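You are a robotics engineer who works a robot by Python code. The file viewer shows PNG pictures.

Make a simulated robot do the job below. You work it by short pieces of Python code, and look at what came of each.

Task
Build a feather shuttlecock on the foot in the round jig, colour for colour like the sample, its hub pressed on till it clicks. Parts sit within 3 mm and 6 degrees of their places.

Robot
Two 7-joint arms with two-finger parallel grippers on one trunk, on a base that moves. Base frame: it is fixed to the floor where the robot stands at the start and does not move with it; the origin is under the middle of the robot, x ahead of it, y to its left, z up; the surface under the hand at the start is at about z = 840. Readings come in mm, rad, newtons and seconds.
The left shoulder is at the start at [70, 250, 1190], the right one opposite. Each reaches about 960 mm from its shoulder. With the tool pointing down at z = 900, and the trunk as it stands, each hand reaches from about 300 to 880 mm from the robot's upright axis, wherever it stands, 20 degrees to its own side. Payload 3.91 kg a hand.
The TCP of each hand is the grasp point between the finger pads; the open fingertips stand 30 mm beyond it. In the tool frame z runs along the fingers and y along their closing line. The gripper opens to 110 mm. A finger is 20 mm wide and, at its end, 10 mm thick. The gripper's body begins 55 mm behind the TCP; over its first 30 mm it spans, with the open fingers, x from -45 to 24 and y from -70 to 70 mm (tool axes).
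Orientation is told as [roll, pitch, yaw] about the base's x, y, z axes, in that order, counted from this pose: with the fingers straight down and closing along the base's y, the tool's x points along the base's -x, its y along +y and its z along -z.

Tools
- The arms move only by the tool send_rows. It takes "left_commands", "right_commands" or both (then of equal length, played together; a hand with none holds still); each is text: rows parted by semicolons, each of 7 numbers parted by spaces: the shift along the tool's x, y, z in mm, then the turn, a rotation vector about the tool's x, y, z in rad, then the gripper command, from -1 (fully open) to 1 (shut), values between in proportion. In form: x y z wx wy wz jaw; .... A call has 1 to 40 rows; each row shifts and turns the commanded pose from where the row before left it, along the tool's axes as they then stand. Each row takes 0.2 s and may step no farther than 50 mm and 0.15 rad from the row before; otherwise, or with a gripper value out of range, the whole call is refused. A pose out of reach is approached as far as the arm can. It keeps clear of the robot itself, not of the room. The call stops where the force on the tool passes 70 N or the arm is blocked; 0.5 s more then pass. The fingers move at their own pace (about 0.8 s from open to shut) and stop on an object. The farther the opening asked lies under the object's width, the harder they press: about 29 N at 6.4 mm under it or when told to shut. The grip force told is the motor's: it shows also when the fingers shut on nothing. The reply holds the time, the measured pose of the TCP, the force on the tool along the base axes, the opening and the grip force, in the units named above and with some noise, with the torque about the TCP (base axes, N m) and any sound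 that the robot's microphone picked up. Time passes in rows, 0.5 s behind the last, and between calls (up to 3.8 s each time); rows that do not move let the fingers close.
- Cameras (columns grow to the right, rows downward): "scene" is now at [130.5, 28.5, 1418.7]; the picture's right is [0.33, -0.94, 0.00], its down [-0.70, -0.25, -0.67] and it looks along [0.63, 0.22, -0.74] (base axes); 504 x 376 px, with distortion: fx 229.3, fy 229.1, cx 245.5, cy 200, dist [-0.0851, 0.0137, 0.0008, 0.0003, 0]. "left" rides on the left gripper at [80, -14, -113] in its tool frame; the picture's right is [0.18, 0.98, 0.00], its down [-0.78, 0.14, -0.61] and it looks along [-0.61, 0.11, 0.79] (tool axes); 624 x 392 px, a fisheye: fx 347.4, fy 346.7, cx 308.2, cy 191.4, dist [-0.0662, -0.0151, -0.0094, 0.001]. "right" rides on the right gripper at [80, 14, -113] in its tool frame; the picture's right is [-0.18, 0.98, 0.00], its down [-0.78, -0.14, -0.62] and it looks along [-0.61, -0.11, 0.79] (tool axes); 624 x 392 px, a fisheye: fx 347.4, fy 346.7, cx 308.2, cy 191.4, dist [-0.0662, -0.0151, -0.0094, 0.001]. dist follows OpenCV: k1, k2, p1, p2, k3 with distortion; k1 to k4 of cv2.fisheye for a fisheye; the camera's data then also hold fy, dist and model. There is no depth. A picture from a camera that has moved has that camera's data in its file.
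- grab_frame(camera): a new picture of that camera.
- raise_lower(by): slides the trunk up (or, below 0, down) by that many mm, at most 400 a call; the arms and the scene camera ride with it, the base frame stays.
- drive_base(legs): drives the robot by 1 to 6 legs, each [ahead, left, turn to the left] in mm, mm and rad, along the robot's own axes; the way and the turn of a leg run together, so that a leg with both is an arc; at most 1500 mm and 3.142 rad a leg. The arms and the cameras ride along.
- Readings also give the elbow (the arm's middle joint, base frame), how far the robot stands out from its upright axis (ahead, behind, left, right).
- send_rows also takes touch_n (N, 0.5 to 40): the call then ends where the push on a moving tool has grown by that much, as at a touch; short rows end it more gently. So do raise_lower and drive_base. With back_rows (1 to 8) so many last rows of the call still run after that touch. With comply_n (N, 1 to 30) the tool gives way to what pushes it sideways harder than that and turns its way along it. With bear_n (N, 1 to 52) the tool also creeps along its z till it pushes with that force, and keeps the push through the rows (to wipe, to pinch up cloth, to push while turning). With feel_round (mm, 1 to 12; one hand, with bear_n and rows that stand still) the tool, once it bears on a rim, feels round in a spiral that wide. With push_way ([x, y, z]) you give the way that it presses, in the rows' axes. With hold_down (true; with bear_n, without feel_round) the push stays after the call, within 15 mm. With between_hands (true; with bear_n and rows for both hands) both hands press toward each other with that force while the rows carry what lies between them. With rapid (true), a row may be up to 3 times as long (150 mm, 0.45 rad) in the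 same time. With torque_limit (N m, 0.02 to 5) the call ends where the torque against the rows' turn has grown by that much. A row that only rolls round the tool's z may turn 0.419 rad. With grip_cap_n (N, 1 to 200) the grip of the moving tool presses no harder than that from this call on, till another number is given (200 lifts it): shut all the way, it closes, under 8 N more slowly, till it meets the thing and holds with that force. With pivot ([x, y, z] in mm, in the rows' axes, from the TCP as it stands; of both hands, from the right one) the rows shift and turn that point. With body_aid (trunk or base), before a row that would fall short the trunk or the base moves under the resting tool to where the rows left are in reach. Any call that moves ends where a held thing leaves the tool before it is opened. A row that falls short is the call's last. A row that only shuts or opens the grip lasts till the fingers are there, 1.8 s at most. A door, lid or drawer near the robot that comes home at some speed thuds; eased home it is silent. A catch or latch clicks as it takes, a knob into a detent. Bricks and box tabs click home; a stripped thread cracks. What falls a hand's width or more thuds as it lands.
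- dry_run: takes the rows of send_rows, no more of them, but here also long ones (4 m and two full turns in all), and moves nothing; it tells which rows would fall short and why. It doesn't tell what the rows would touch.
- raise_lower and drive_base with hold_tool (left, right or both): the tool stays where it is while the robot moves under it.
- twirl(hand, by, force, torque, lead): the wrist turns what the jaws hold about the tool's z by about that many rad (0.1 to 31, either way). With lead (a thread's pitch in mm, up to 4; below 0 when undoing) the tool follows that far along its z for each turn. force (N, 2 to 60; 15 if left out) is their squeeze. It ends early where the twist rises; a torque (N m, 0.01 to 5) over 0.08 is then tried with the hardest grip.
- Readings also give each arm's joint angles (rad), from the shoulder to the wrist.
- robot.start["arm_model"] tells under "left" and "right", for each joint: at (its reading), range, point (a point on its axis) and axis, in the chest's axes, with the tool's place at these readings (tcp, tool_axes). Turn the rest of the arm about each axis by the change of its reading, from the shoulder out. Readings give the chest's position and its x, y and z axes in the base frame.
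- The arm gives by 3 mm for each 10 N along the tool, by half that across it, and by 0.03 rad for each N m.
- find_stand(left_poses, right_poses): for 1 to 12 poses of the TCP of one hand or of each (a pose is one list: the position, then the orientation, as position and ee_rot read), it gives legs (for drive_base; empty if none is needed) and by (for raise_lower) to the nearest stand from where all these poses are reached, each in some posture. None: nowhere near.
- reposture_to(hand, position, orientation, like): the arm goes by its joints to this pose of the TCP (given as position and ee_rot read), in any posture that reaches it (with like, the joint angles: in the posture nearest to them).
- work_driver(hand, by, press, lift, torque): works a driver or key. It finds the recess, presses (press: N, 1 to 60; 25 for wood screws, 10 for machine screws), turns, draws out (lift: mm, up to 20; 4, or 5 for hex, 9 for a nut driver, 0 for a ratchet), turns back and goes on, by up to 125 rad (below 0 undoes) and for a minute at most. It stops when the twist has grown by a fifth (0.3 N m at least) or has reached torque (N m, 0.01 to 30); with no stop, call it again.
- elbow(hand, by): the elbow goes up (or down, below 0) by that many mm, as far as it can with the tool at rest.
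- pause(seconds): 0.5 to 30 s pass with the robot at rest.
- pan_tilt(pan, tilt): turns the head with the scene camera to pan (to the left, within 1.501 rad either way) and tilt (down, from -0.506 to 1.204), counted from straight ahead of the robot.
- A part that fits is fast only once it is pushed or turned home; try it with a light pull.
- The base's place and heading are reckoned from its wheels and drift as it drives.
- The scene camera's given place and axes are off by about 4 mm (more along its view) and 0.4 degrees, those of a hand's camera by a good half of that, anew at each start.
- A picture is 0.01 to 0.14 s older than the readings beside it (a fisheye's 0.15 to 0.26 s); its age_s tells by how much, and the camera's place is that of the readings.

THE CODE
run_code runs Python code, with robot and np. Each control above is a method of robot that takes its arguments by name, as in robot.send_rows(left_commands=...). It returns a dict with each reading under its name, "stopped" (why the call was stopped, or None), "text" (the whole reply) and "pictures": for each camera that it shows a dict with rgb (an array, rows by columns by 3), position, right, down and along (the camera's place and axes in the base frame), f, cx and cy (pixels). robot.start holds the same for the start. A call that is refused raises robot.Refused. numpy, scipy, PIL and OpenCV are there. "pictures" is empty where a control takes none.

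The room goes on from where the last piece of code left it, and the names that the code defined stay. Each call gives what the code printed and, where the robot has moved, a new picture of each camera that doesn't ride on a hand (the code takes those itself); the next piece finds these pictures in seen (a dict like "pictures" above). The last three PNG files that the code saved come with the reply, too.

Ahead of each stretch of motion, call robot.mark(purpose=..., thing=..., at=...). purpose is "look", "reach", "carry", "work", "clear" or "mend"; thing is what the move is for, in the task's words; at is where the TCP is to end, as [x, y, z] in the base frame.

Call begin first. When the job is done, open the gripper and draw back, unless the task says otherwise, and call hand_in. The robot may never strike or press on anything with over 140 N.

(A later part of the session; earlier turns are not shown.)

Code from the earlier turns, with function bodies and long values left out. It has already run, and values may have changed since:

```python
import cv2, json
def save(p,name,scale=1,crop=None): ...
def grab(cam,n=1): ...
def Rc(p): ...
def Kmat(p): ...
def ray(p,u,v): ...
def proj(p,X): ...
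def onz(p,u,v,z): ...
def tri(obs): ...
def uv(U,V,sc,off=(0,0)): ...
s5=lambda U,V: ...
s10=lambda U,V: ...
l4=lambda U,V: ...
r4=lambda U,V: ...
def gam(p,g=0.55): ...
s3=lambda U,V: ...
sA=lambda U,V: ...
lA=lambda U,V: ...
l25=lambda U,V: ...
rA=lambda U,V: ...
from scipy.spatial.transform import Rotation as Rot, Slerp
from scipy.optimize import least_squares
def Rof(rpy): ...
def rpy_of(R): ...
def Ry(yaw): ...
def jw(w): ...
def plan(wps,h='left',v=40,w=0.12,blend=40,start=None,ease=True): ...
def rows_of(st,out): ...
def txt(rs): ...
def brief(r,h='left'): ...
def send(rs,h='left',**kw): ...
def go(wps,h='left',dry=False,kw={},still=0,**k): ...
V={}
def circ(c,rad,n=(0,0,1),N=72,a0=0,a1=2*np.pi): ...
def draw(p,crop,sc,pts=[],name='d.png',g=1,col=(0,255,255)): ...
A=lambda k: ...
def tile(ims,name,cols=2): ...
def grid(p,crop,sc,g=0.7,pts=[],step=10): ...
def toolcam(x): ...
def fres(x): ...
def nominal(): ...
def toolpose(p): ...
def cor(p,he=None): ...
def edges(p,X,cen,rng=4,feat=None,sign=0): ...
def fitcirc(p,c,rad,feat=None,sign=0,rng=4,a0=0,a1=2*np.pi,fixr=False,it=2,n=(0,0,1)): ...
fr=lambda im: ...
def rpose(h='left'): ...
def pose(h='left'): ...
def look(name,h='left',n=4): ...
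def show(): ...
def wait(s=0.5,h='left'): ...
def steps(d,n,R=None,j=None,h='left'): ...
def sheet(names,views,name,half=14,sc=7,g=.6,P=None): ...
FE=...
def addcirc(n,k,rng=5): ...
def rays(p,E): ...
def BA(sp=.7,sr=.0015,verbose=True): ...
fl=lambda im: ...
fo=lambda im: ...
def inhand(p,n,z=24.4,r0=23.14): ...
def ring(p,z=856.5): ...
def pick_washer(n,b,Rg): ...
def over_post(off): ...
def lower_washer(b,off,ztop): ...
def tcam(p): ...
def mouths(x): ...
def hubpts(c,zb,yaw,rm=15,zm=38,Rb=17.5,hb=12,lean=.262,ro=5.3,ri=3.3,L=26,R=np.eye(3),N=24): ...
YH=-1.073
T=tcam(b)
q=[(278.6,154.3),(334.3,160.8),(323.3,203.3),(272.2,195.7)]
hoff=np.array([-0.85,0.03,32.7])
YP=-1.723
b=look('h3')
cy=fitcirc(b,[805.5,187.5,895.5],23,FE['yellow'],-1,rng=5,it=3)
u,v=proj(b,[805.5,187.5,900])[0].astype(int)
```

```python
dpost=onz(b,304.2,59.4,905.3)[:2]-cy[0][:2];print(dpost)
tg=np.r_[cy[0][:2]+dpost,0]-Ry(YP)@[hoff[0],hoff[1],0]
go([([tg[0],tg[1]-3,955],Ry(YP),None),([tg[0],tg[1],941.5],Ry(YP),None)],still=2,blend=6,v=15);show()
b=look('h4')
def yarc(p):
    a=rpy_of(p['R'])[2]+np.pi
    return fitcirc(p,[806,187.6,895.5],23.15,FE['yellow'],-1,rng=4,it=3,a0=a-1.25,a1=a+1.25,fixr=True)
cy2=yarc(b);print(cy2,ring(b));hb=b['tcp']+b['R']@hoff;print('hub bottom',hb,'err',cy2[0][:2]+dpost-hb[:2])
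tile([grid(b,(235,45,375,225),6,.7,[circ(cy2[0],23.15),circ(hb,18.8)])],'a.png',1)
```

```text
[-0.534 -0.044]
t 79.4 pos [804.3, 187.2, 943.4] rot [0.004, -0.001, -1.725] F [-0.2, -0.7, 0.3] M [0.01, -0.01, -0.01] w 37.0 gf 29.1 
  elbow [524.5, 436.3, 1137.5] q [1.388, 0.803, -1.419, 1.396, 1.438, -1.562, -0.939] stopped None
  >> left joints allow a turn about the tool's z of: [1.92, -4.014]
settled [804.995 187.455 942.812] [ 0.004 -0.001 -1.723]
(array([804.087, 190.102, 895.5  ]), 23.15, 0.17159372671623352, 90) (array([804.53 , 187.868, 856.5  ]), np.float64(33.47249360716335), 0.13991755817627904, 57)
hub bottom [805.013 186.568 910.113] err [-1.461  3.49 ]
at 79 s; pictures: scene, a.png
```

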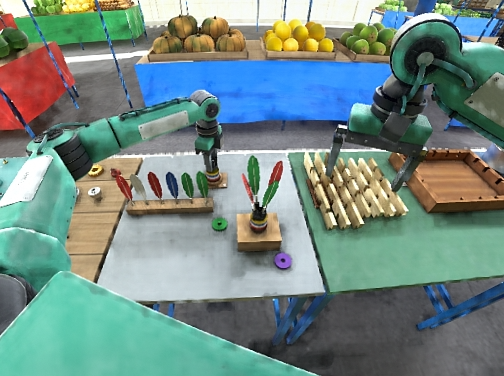

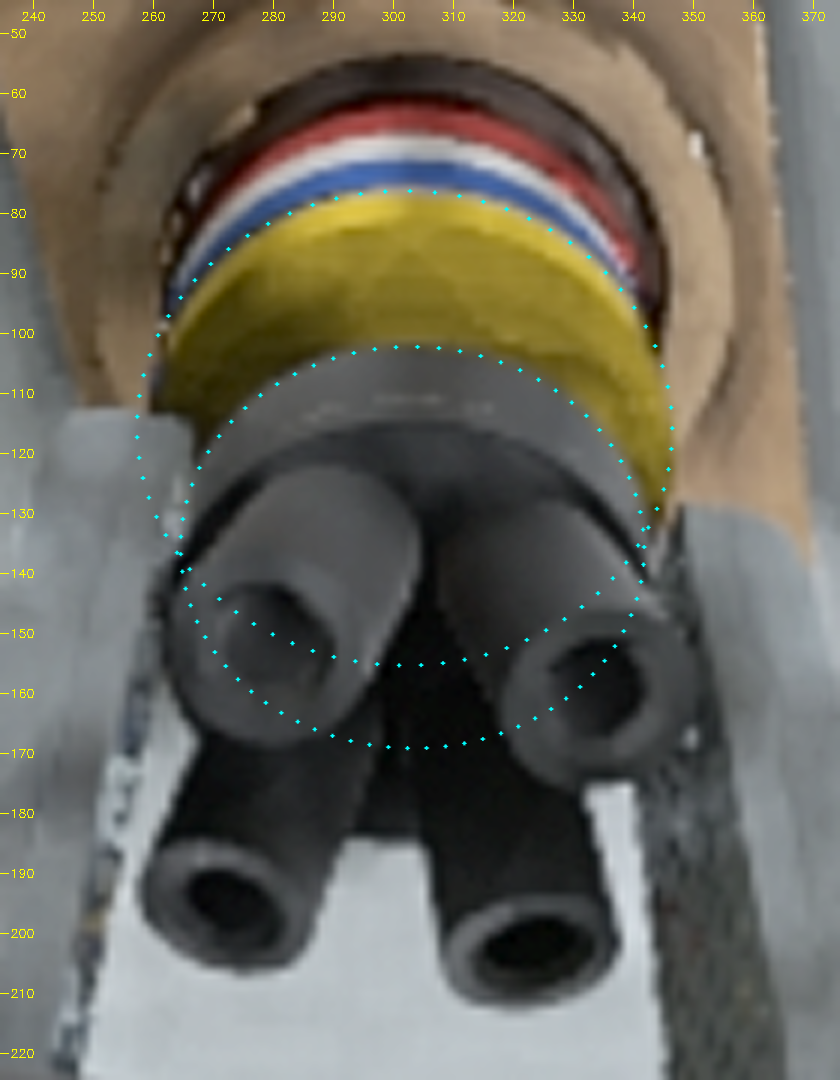

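```python
def yarc(p,z=887.7):
    a=rpy_of(p['R'])[2]+np.pi
    return fitcirc(p,[805,187.6,z],23.15,FE['yellow'],-1,rng=3,it=3,a0=a-1.1,a1=a+1.1,fixr=True)
e1=yarc(b)[0][:2]+dpost-hb[:2];e2=ring(b)[0][:2]+[-.4,-.27]-hb[:2];print(e1,e2)
d=(e1+e2)/2;assert np.linalg.norm(d)<2.5
R=b['R']
r=send(steps([d[0],d[1],-3],1,R)+steps([0,0,-13],7,R),touch_n=5);show()
b=look('h5');hb=b['tcp']+b['R']@hoff;print('hub bottom',hb,yarc(b)[0][:2]+dpost-hb[:2],ring(b)[0][:2]+[-.4,-.27]-hb[:2])
tile([grid(b,(235,45,375,225),6,.7,[circ(hb,18.8)])],'a.png',1)
```

```text
[-1.217  0.997] [-0.884  1.03 ]
t 80.9 pos [804.5, 188.8, 935.8] rot [0.002, -0.001, -1.725] F [0.7, 0.6, 0.0] M [0.0, 0.02, -0.01] w 37.0 gf 28.8 
  elbow [524.2, 435.3, 1133.9] q [1.379, 0.806, -1.417, 1.398, 1.433, -1.555, -0.941] stopped stopped in row 5 (left hand): the force on the tool changed by as much as was asked; the commanded pose now lies on the row's line, as far along as the tool got
  >> left joints allow a turn about the tool's z of: [1.92, -4.014]
  >> stopped in row 5 (left hand): the force on the tool changed by as much as was asked; the commanded pose now lies on the row's line, as far along as the tool got
settled [803.095 188.027 938.029] [ 0.003 -0.001 -1.724]
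hub bottom [803.071 187.133 905.33 ] [ 0.245 -1.199] [ 0.541 -1.126]
at 81 s; pictures: scene, a.png
```

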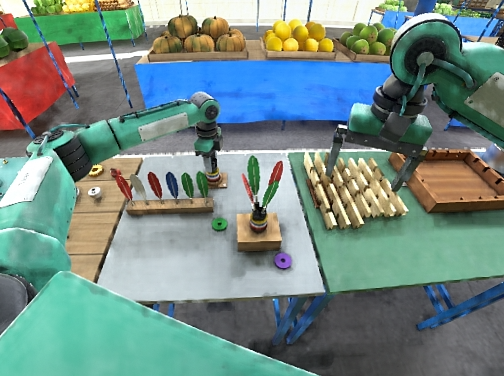

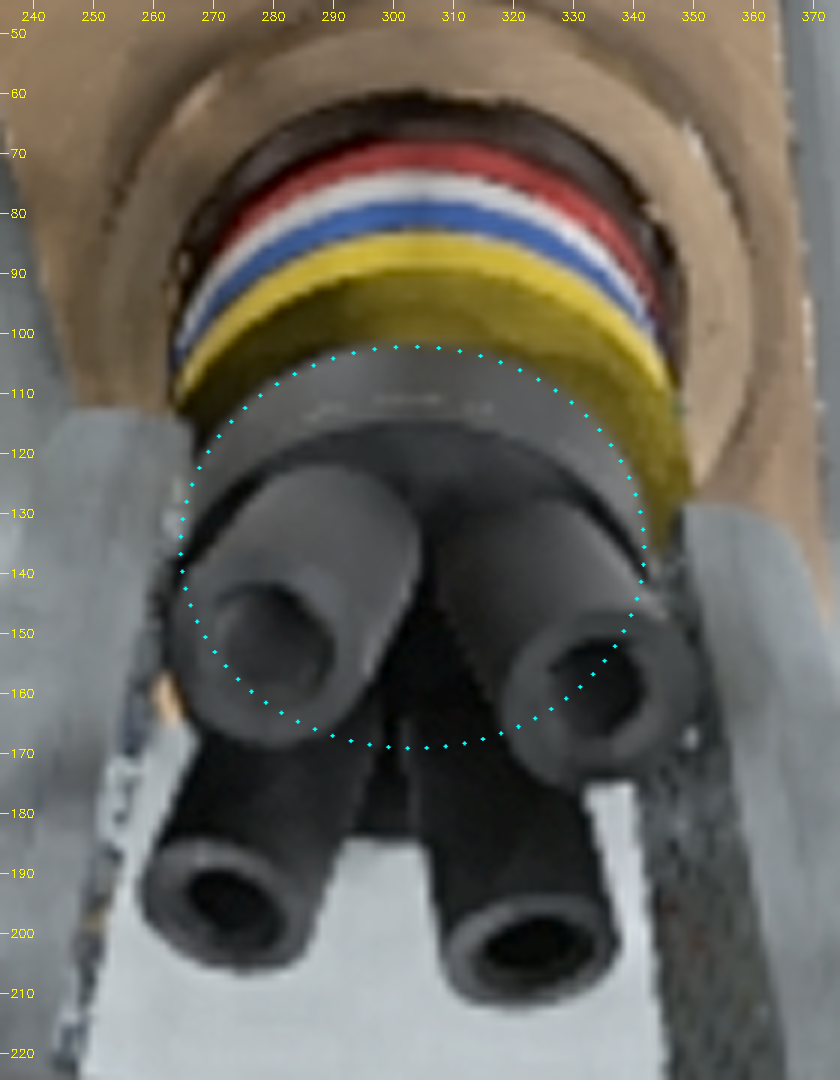

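```python
print(ring(b))
robot.mark(purpose='work',thing='hub',at=[804,188,928])
r=send([[0,0,0,0,0,0,1]]*3,bear_n=25,feel_round=2.5);show()
b=look('h6');hb=b['tcp']+b['R']@hoff;print('hub bottom',hb,ring(b))
tile([grid(b,(235,45,375,225),6,.7,[circ(hb,18.8)])],'a.png',1)
```

```text
(array([804.012, 186.276, 856.5  ]), np.float64(33.525339669781104), 0.13682387992445655, 43)
t 83.2 pos [806.9, 188.8, 928.0] rot [0.008, 0.001, -1.725] F [0.2, 0.0, 1.7] M [0.02, 0.0, -0.01] w 37.0 gf 28.9 
  elbow [523.4, 435.1, 1132.0] q [1.365, 0.801, -1.414, 1.391, 1.421, -1.545, -0.944] stopped stopped in row 3 (left hand): it sank and bears again, or is held from two sides; the commanded pose is now the measured one
  >> left joints allow a turn about the tool's z of: [1.92, -4.014]
  >> the left tool went since the first touch: [2.0, 0.4, -2.0]
  >> heard: snap
  >> stopped in row 3 (left hand): it sank and bears again, or is held from two sides; the commanded pose is now the measured one
settled [805.514 188.729 929.809] [ 0.007 -0.001 -1.724]
hub bottom [805.635 187.806 897.112] (array([804.99 , 187.091, 856.5  ]), np.float64(33.5538714341685), 0.12374578204506648, 58)
at 83 s; pictures: scene, a.png
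```

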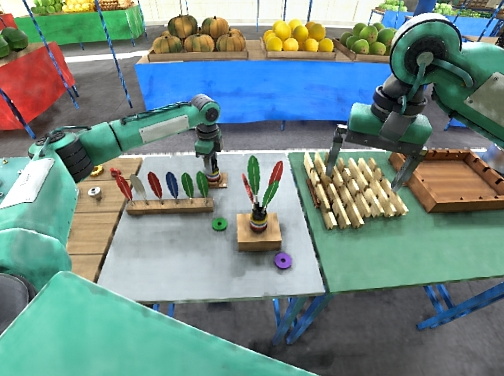

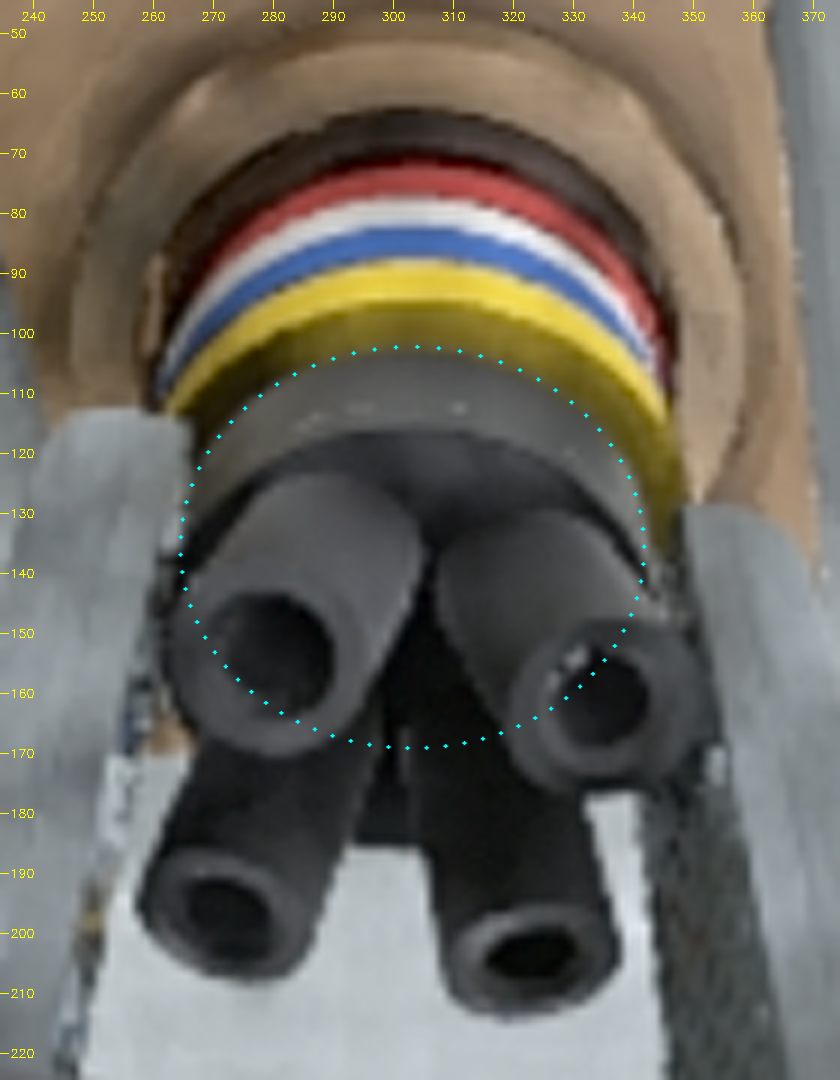

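```python
R=pose()[1]
r=send(steps([0,0,3.5],3,R)+steps([0,0,0],2,R),touch_n=4);show()
b=look('h7');print(ring(b))
tile([grid(cor(V['h6']),(235,45,375,225),5,.7),grid(b,(235,45,375,225),5,.7)],'a.png',2)
```

```text
t 84.3 pos [806.3, 189.3, 933.3] rot [0.01, -0.001, -1.725] F [0.0, 0.4, -0.7] M [0.0, 0.0, 0.0] w 37.0 gf 29.4 
  elbow [522.5, 436.4, 1137.8] q [1.367, 0.805, -1.41, 1.396, 1.422, -1.546, -0.942] stopped None
  >> left joints allow a turn about the tool's z of: [1.92, -4.014]
settled [805.723 189.614 933.126] [ 0.008 -0.001 -1.723]
(array([805.867, 188.133, 856.5  ]), np.float64(33.454759727883264), 0.2509306750861313, 37)
at 84 s; pictures: scene, a.png
```

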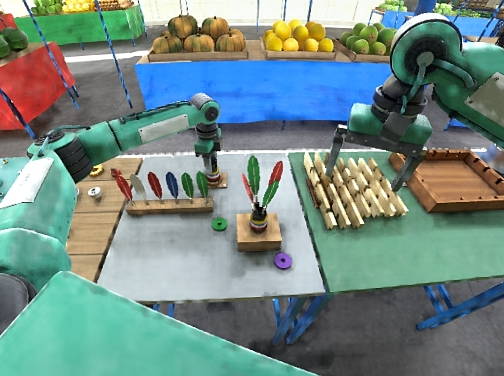

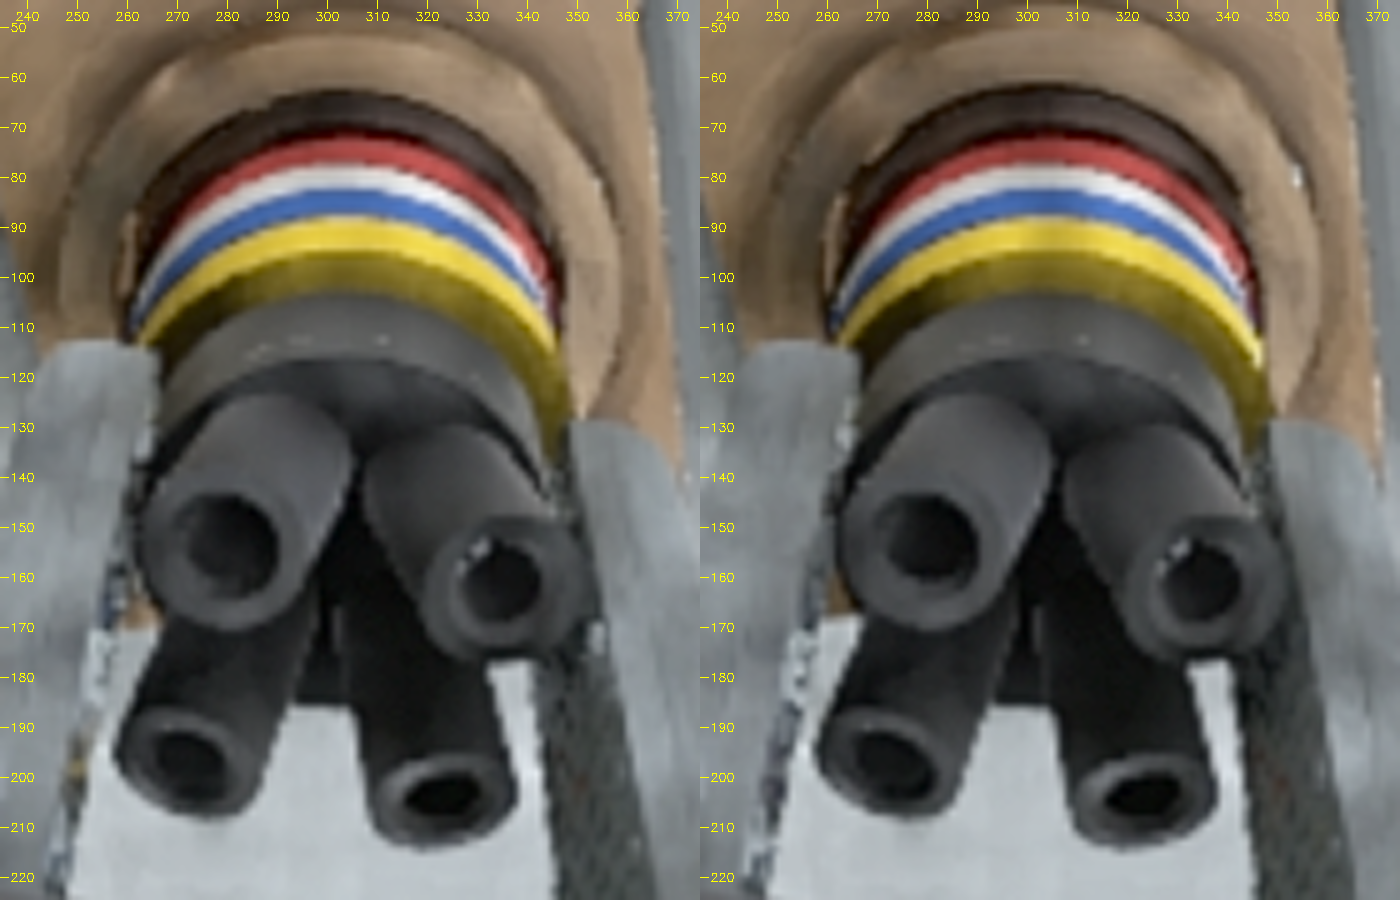

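```python
R=pose()[1]
r=send(steps([0,0,-7.5],5,R),touch_n=6);show()
b=look('h8');print(ring(b))
FT={'f1':[[630,415,868],[620,409,1003]],'f3':[[648.6,320,868],[650,325,1003]],'f5':[[665,225,868],[660,222,1003]],'f6':[[675,178,868],[672,180,1003]]}
def fsheet(name,views,fs,sc=4):
    ims=[]
    for k in views:
        p=cor(V[k]) if k in V else globals()[k]
        for f in fs:
            q=proj(p,FT[f]);c=(np.array(FT[f])-p['position'])@Rc(p).T
            if c[:,2].min()<=0 or q[:,0].max()<0 or q[:,0].min()>624 or q[:,1].max()<0: continue
            m=q.mean(0);x0=int(np.clip(m[0]-50,0,524));y0=int(np.clip(m[1]-55,0,282))
            im=grid(p,(x0,y0,x0+100,y0+110),sc,.7,[FT[f]]);cv2.putText(im,f+' '+k,(40,110*sc-6),0,.6,(255,0,255),2);ims.append(im)
    tile(ims,name,4)
fsheet('a.png',['L1','a1','c1','e1'],['f1','f3'],sc=4)
fsheet('b.png',['L1','a1','b1','e1'],['f5','f6'],sc=4)
```

```text
t 86.0 pos [806.4, 189.7, 928.5] rot [0.008, 0.001, -1.725] F [0.6, -0.3, 0.8] M [0.02, 0.07, -0.01] w 37.0 gf 29.2 
  elbow [523.6, 434.5, 1131.5] q [1.361, 0.803, -1.41, 1.391, 1.419, -1.545, -0.944] stopped stopped in row 5 (left hand): the force on the tool changed by as much as was asked; the commanded pose now lies on the row's line, as far along as the tool got
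  >> left joints allow a turn about the tool's z of: [1.92, -4.014]
  >> stopped in row 5 (left hand): the force on the tool changed by as much as was asked; the commanded pose now lies on the row's line, as far along as the tool got
settled [805.651 189.131 929.277] [ 0.006 -0.002 -1.725]
(array([805.06 , 187.414, 856.5  ]), np.float64(33.524762865098), 0.11939552075334703, 54)
at 86 s; pictures: scene, a.png, b.png
```

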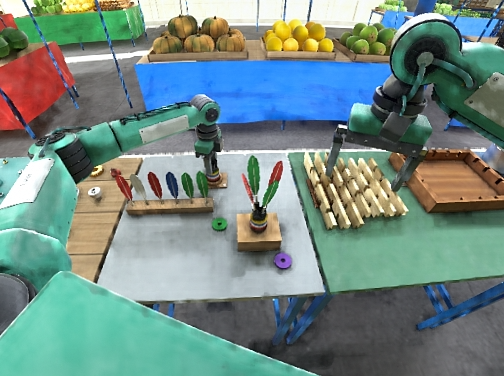

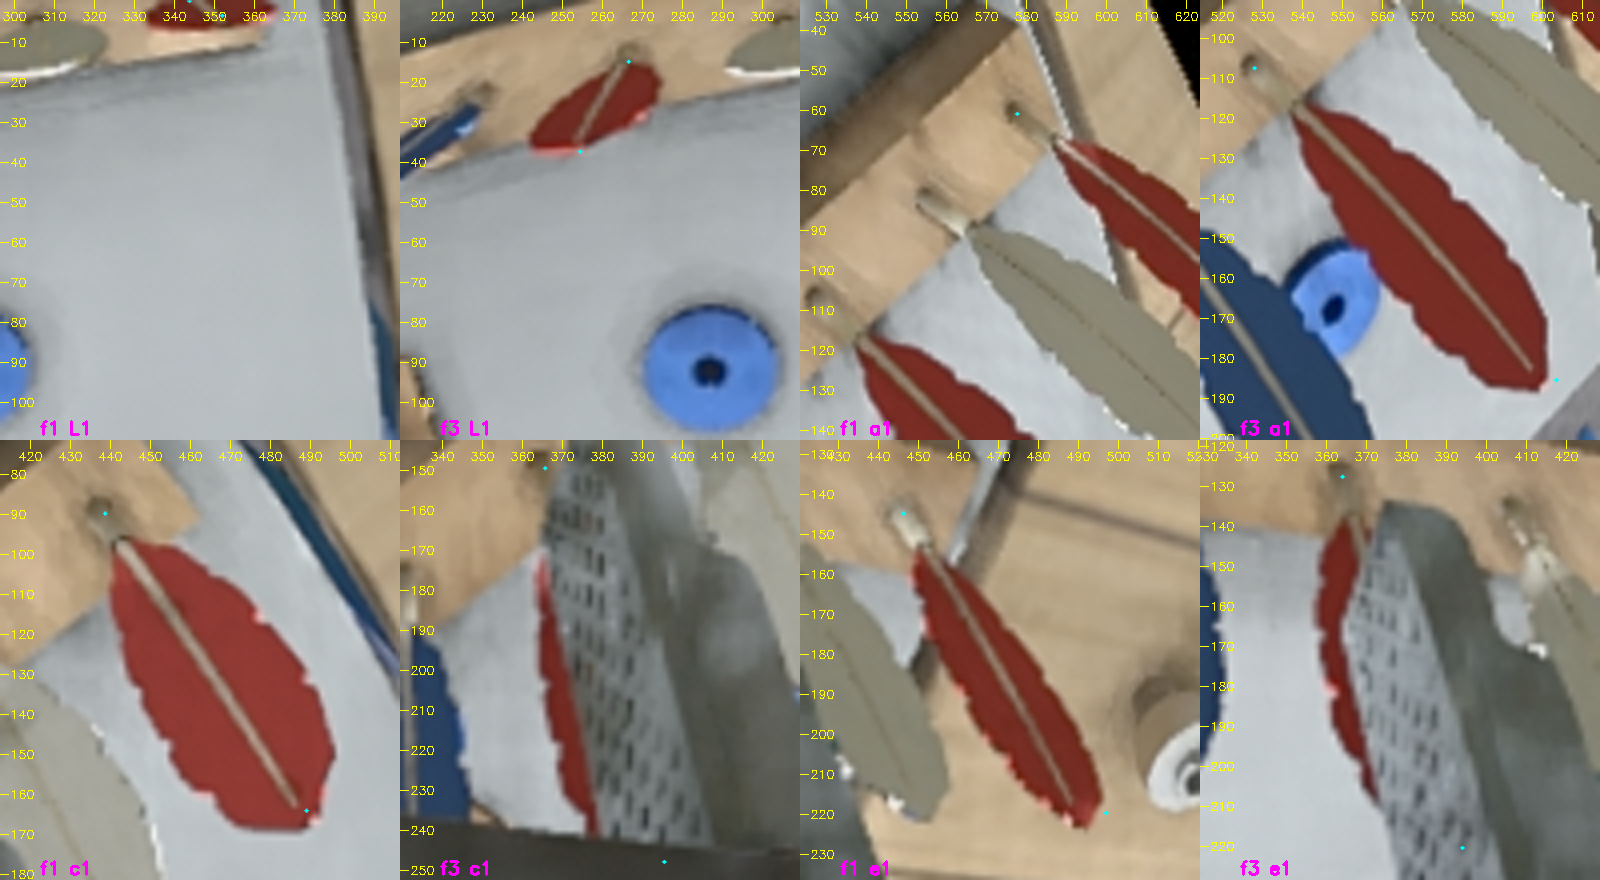

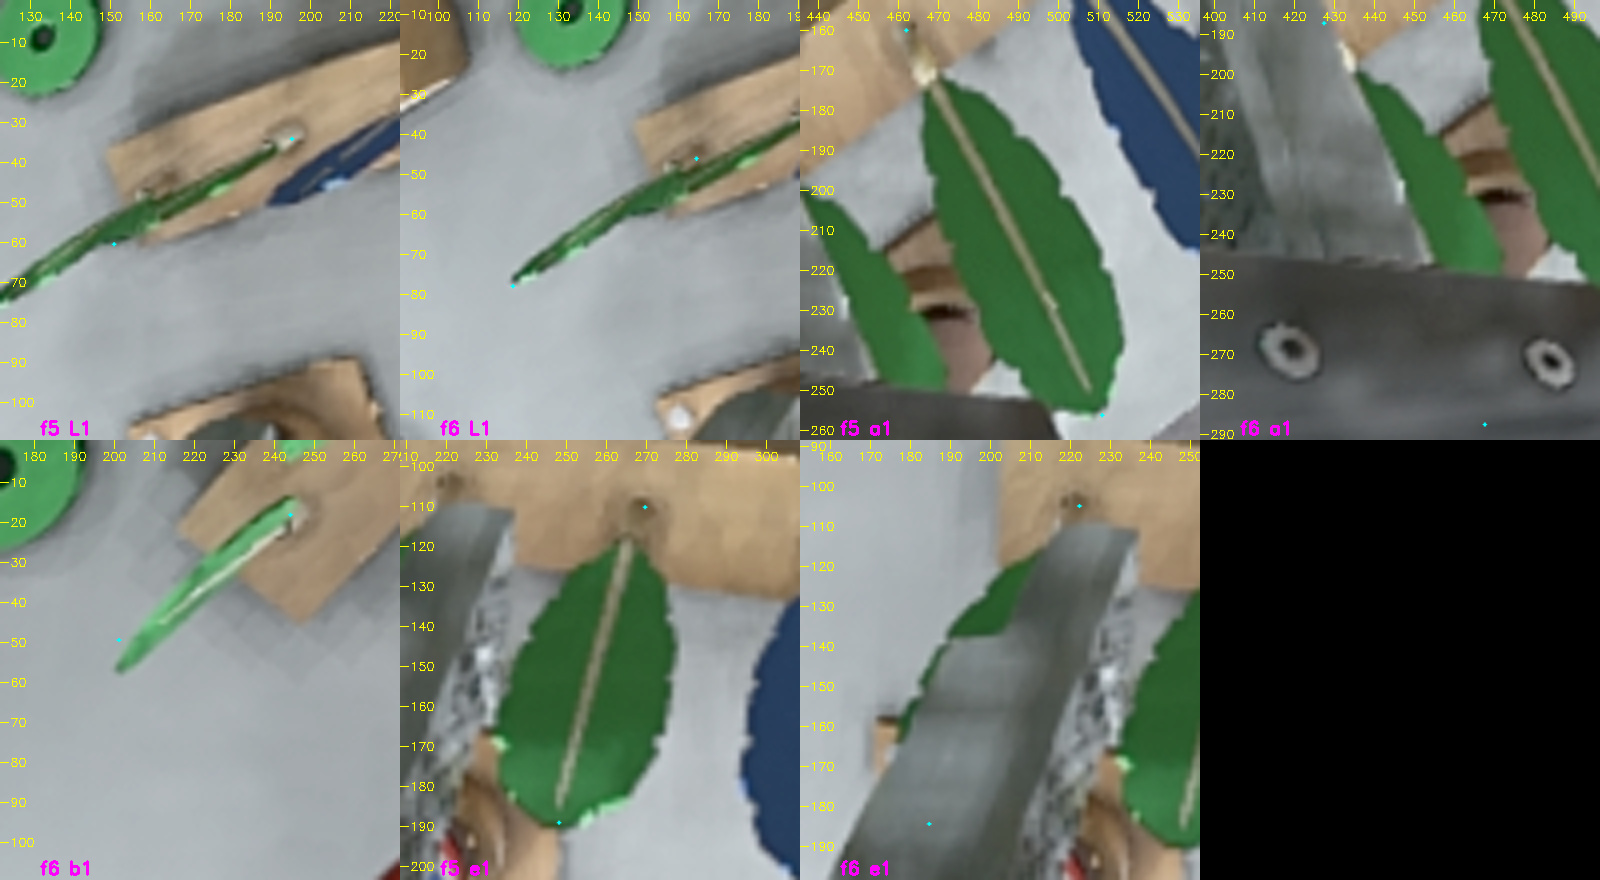

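```python
C=lambda k:cor(V[k])
def t3(*o): return tri([(C(k),u,v) for k,u,v in o])
print('f1 end',t3(('c1',487,163.5),('e1',488.7,218),('c2',577.2,370.7)),'start',t3(('c1',442.5,96.5),('e1',451,153.5),('a1',586.5,66.5),('c2',519.8,212.3)),'hole',t3(('c1',437.5,89),('e1',445,144),('c2',508.5,191),('a1',577,60)))
print('f3 end',t3(('a1',597.5,183.5),('L1',253.5,35)),'start',t3(('a1',537.5,116.5),('e1',366.5,137),('L1',264.5,15.5)))
print('f5 end',t3(('a1',508.5,250.5),('e1',248.5,186),('a2',572.3,360.8)),'start',t3(('a1',468,173),('e1',265,119),('a2',534.8,252.3),('d1',36,142)),'tip',t3(('a1',510.5,256),('e1',247.5,190),('a2',573,367.5)))
print('f6 tip',t3(('L1',119,76.5),('b1',201.5,57)),'start',t3(('d1',28,188),('L1',158,48.5),('a1',435,198)),'hole',t3(('d1',41,171),('L1',164,44),('e1',221.5,104),('b1',245,18)))
tile([grid(C('d1'),(0,40,110,260),5,.7),grid(C('c2'),(490,175,624,392),5,.7)],'a.png')
```

```text
f1 end (array([625.964, 409.196, 995.194]), [0.1, 0.9, 1.0]) start (array([628.777, 413.651, 887.185]), [1.3, 1.2, 0.6, 1.1]) hole (array([629.994, 414.844, 866.409]), [0.7, 1.0, 1.3, 0.6])
f3 end (array([649.746, 322.132, 996.626]), [1.3, 1.3]) start (array([647.138, 319.333, 889.455]), [0.3, 0.9, 1.2])
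f5 end (array([662.673, 221.986, 995.851]), [0.7, 0.3, 0.4]) start (array([665.203, 223.212, 888.937]), [0.4, 0.7, 1.1, 0.4]) tip (array([ 661.472,  221.486, 1002.014]), [0.5, 0.3, 0.7])
f6 tip (array([675.609, 169.304, 984.852]), [0.4, 0.4]) start (array([673.498, 179.451, 889.66 ]), [1.4, 2.1, 1.5]) hole (array([673.962, 177.476, 867.865]), [0.7, 2.2, 0.7, 1.9])
at 86 s; pictures: a.png
```

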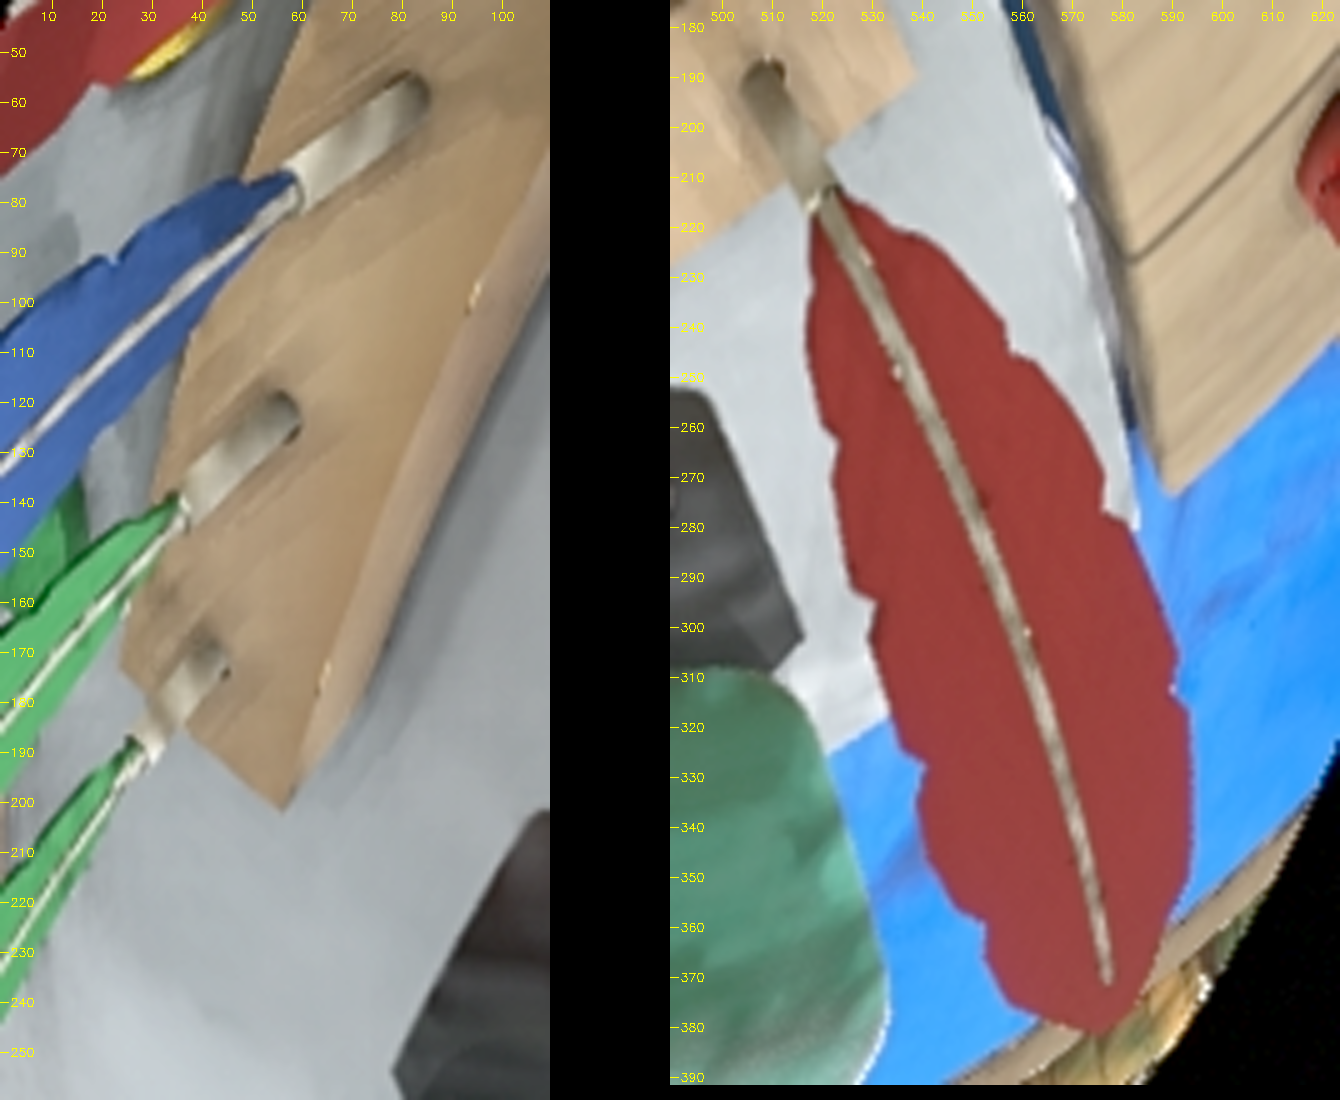

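```python
def frame(axis_up,yaw):
    """tool with z opposite to axis_up, tool y as near as may be to that of Ry(yaw)"""
    z=-np.array(axis_up,float);z/=np.linalg.norm(z);x=Ry(yaw)[:,0];x=x-z*(x@z);x/=np.linalg.norm(x);return np.c_[x,np.cross(z,x),z]
FE_={'f1':([629.3,414.2,888],[626.0,409.2,995.5]),'f3':([647.5,319.5,889],[649.7,322.1,996]),'f5':([665.2,223.6,889],[662.7,222.0,996])}
def fat(f,z):
    a,b_=map(np.array,FE_[f]);u=(b_-a)/np.linalg.norm(b_-a);return a+u*(z-a[2])/u[2],u
YF=np.radians(-79)
robot.mark(purpose='clear',thing='hub',at=[806,189,985])
r=send([[0,0,0,0,0,0,jw(52)]])
go([([805.6,189,985],Ry(YP),None)],still=2,v=25);show()
a=look('g1')
p,u=fat('f5',1045);Rg=frame(u,YF)
robot.mark(purpose='reach',thing='green feather',at=fat('f5',960)[0].tolist())
go([([790,192,1055],Ry(-1.65),jw(45)),([690,217,1062],Rg,jw(26)),(p,Rg,None)],still=2,blend=25,v=35);show()
b=look('g2')
tile([grid(a,(240,30,360,160),7,.5),grid(b,(220,20,380,200),5,.7,[[fat('f5',z)[0] for z in(868,889,996,1002)]])],'a.png');save(b,'b.png',2)
```

```text
t 86.5 pos [806.7, 190.0, 928.1] rot [0.008, -0.001, -1.725] F [0.1, -0.1, 0.1] M [-0.02, -0.01, 0.02] w 51.7 gf 0.0 
  elbow [523.6, 434.5, 1131.5] q [1.361, 0.803, -1.41, 1.389, 1.421, -1.545, -0.946] stopped None
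  >> left joints allow a turn about the tool's z of: [1.92, -4.014]
t 88.6 pos [805.4, 187.1, 983.4] rot [0.008, -0.001, -1.724] F [0.4, 0.6, 0.4] M [-0.01, 0.01, 0.02] w 51.7 gf 0.1 
  elbow [525.5, 436.8, 1151.4] q [1.426, 0.805, -1.37, 1.408, 1.45, -1.639, -0.934] stopped None
  >> left joints allow a turn about the tool's z of: [1.92, -3.84]
settled [805.173 187.229 984.926] [ 0.006 -0.004 -1.723]
t 90.9 pos [660.6, 222.7, 1046.1] rot [0.024, 0.016, -1.375] F [0.2, 0.5, -0.8] M [0.04, 0.0, -0.02] w 25.5 gf 0.1 
  elbow [452.3, 523.1, 1172.8] q [1.47, 1.096, -1.312, 1.946, 1.557, -1.751, -0.335] stopped None
  >> left joints allow a turn about the tool's z of: [2.618, -3.316]
settled [ 660.379  222.851 1047.229] [ 0.026  0.016 -1.377]
at 91 s; pictures: scene, a.png, b.png
```

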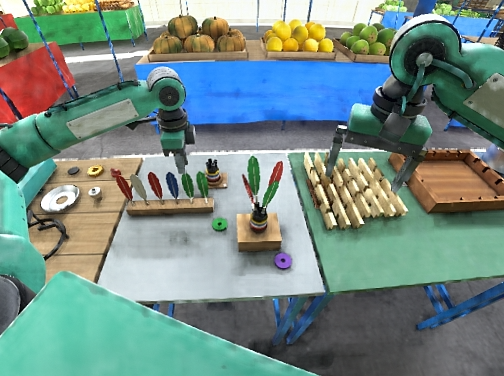

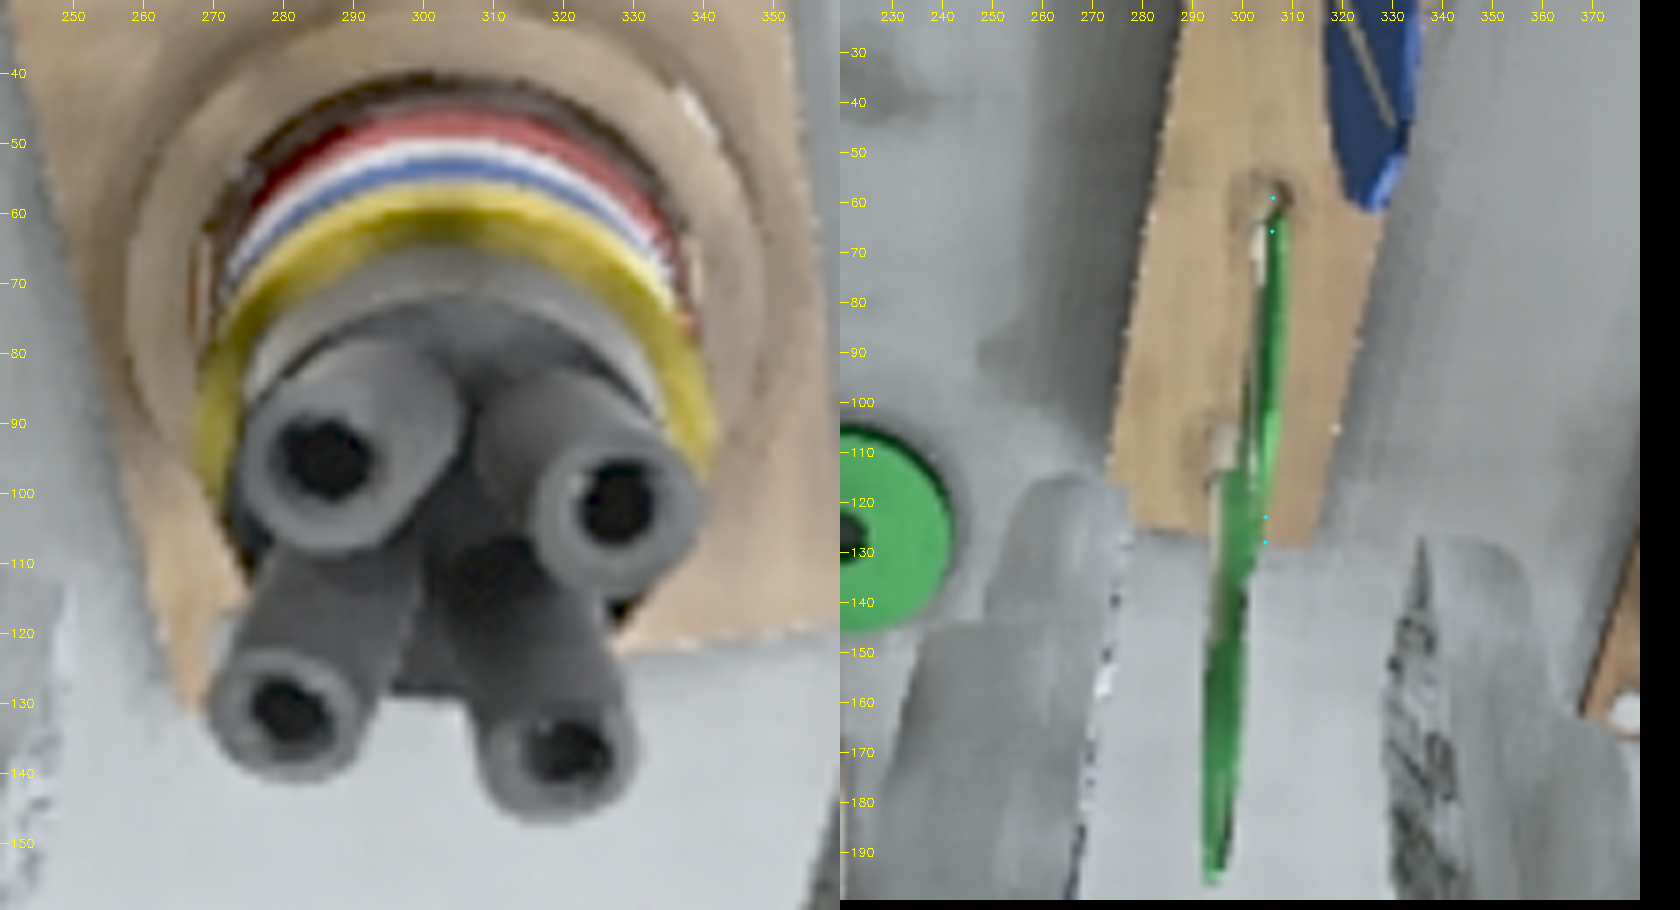

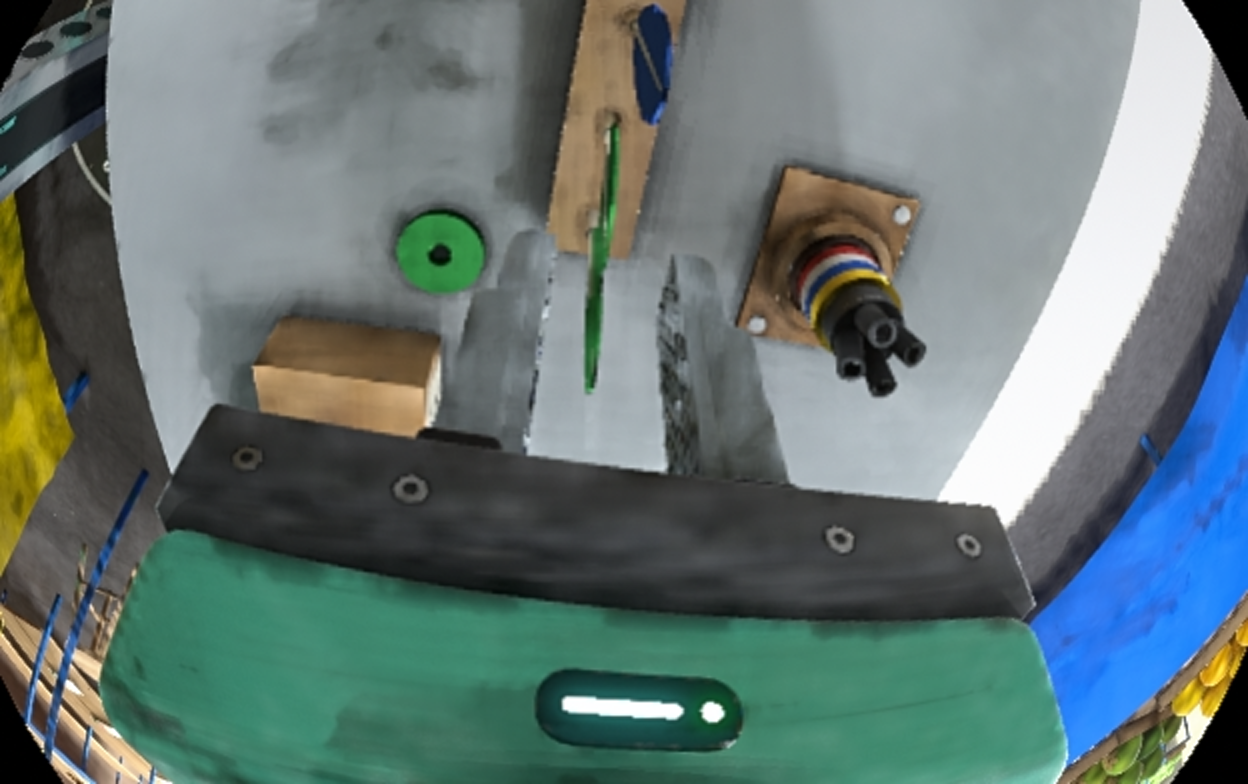

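```python
G2=b
print('f6 tip',onz(G2,294.3,196.3,1002),t3(('g2',294.3,196.3),('L1',119,76.5)), 'f5',onz(G2,302.5,127,1002),onz(G2,304.5,59,868))
FE_['f5']=([664.7,223.6,889],[661.9,222.0,996])
p,u=fat('f5',960);Rg=frame(u,np.radians(-72))
go([(fat('f5',1020)[0],Rg,jw(24)),(p,Rg,jw(16))],v=22,blend=10,still=2);show()
a=look('g3')
r=send([[0,0,0,0,0,0,1]]);show()
b=look('g4')
tile([grid(a,(250,60,360,240),5,.7),grid(b,(250,60,360,240),5,.7)],'a.png')
```

```text
f6 tip [ 673.159  177.745 1002.   ] (array([ 667.878,  189.2  , 1016.782]), [1.3, 1.3]) f5 [ 661.355  222.092 1002.   ] [664.344 223.503 868.   ]
t 92.6 pos [663.6, 221.6, 956.7] rot [0.027, 0.01, -1.252] F [-0.5, 0.5, 0.1] M [0.03, -0.01, 0.0] w 16.3 gf 0.0 
  elbow [449.3, 527.2, 1147.3] q [1.335, 1.096, -1.389, 1.939, 1.429, -1.585, -0.22] stopped None
  >> left joints allow a turn about the tool's z of: [2.793, -3.142]
settled [663.694 220.285 958.633] [ 0.028  0.01  -1.252]
t 93.2 pos [664.4, 221.3, 957.2] rot [0.035, 0.009, -1.254] F [-1.0, 0.7, 0.7] M [0.01, -0.01, -0.03] w 1.6 gf 29.1 
  elbow [447.4, 525.7, 1146.2] q [1.335, 1.1, -1.389, 1.944, 1.422, -1.581, -0.218] stopped None
  >> left joints allow a turn about the tool's z of: [2.793, -3.142]
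settled [664.084 221.717 956.802] [ 0.035  0.008 -1.252]
at 93 s; pictures: scene, a.png
```

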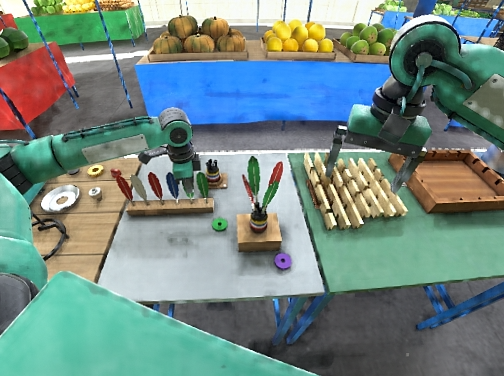

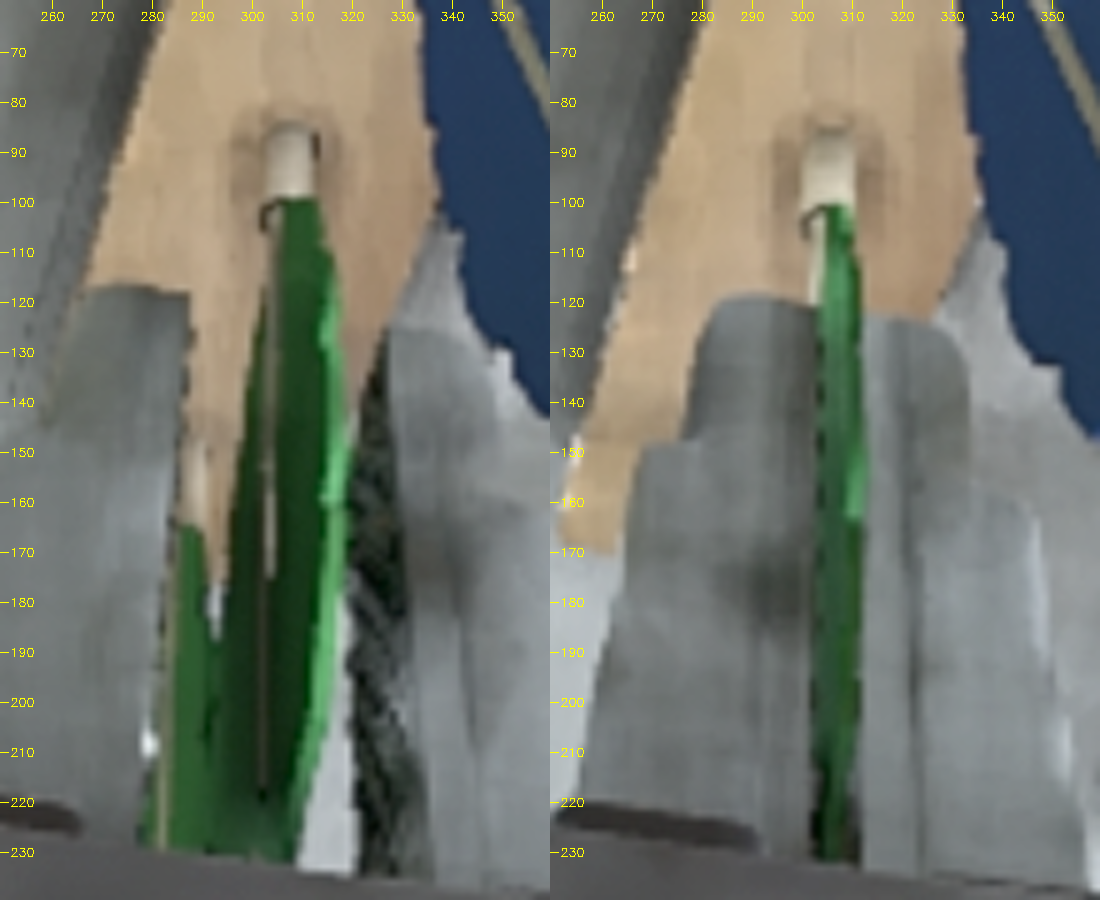

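```python
G1,G4=C('g1'),C('g4')
tile([grid(G2,(405,130,475,205),11,.45),grid(G4,(290,75,325,125),16,.8,step=5)],'a.png')
q=[(286,96),(328,103),(318.8,137.6),(280.6,131.8)]
for z in(929,931,933):
    m=np.array([onz(G1,*a,z) for a in q]);c=m.mean(0);print(c,np.linalg.norm(m-c,axis=1),np.degrees(np.arctan2(*(m-c)[:,1::-1].T)))
print(ring(G1))
# socket lean from the sample and from the hub's tubes
T=tcam(C('h2'))
for lean in(.22,.26,.30):
    pass
hp=hubpts([0,0],0,0,15.3,35,18.8,13.5,.262,6.3,4.3,21)
Rh=Rot.from_euler('z',np.radians(44.3)).as_matrix()@np.diag([1,-1,-1.])
hp=[a@Rh.T+[-.85,.03,32.8] for a in hp]
tile([grid(T,(245,95,365,235),7,.45,hp)],'b.png',1)
```

```text
[805.141 185.754 929.   ] [15.791 15.831 15.405 15.542] [ 126.702   35.258  -54.354 -143.333]
[805.136 186.737 931.   ] [15.606 15.645 15.224 15.359] [ 126.702   35.258  -54.354 -143.333]
[805.131 187.719 933.   ] [15.42  15.459 15.043 15.176] [ 126.702   35.258  -54.354 -143.333]
(array([804.28 , 186.915, 856.5  ]), np.float64(33.460445231380135), 0.13992572152501026, 72)
at 93 s; pictures: a.png, b.png
```

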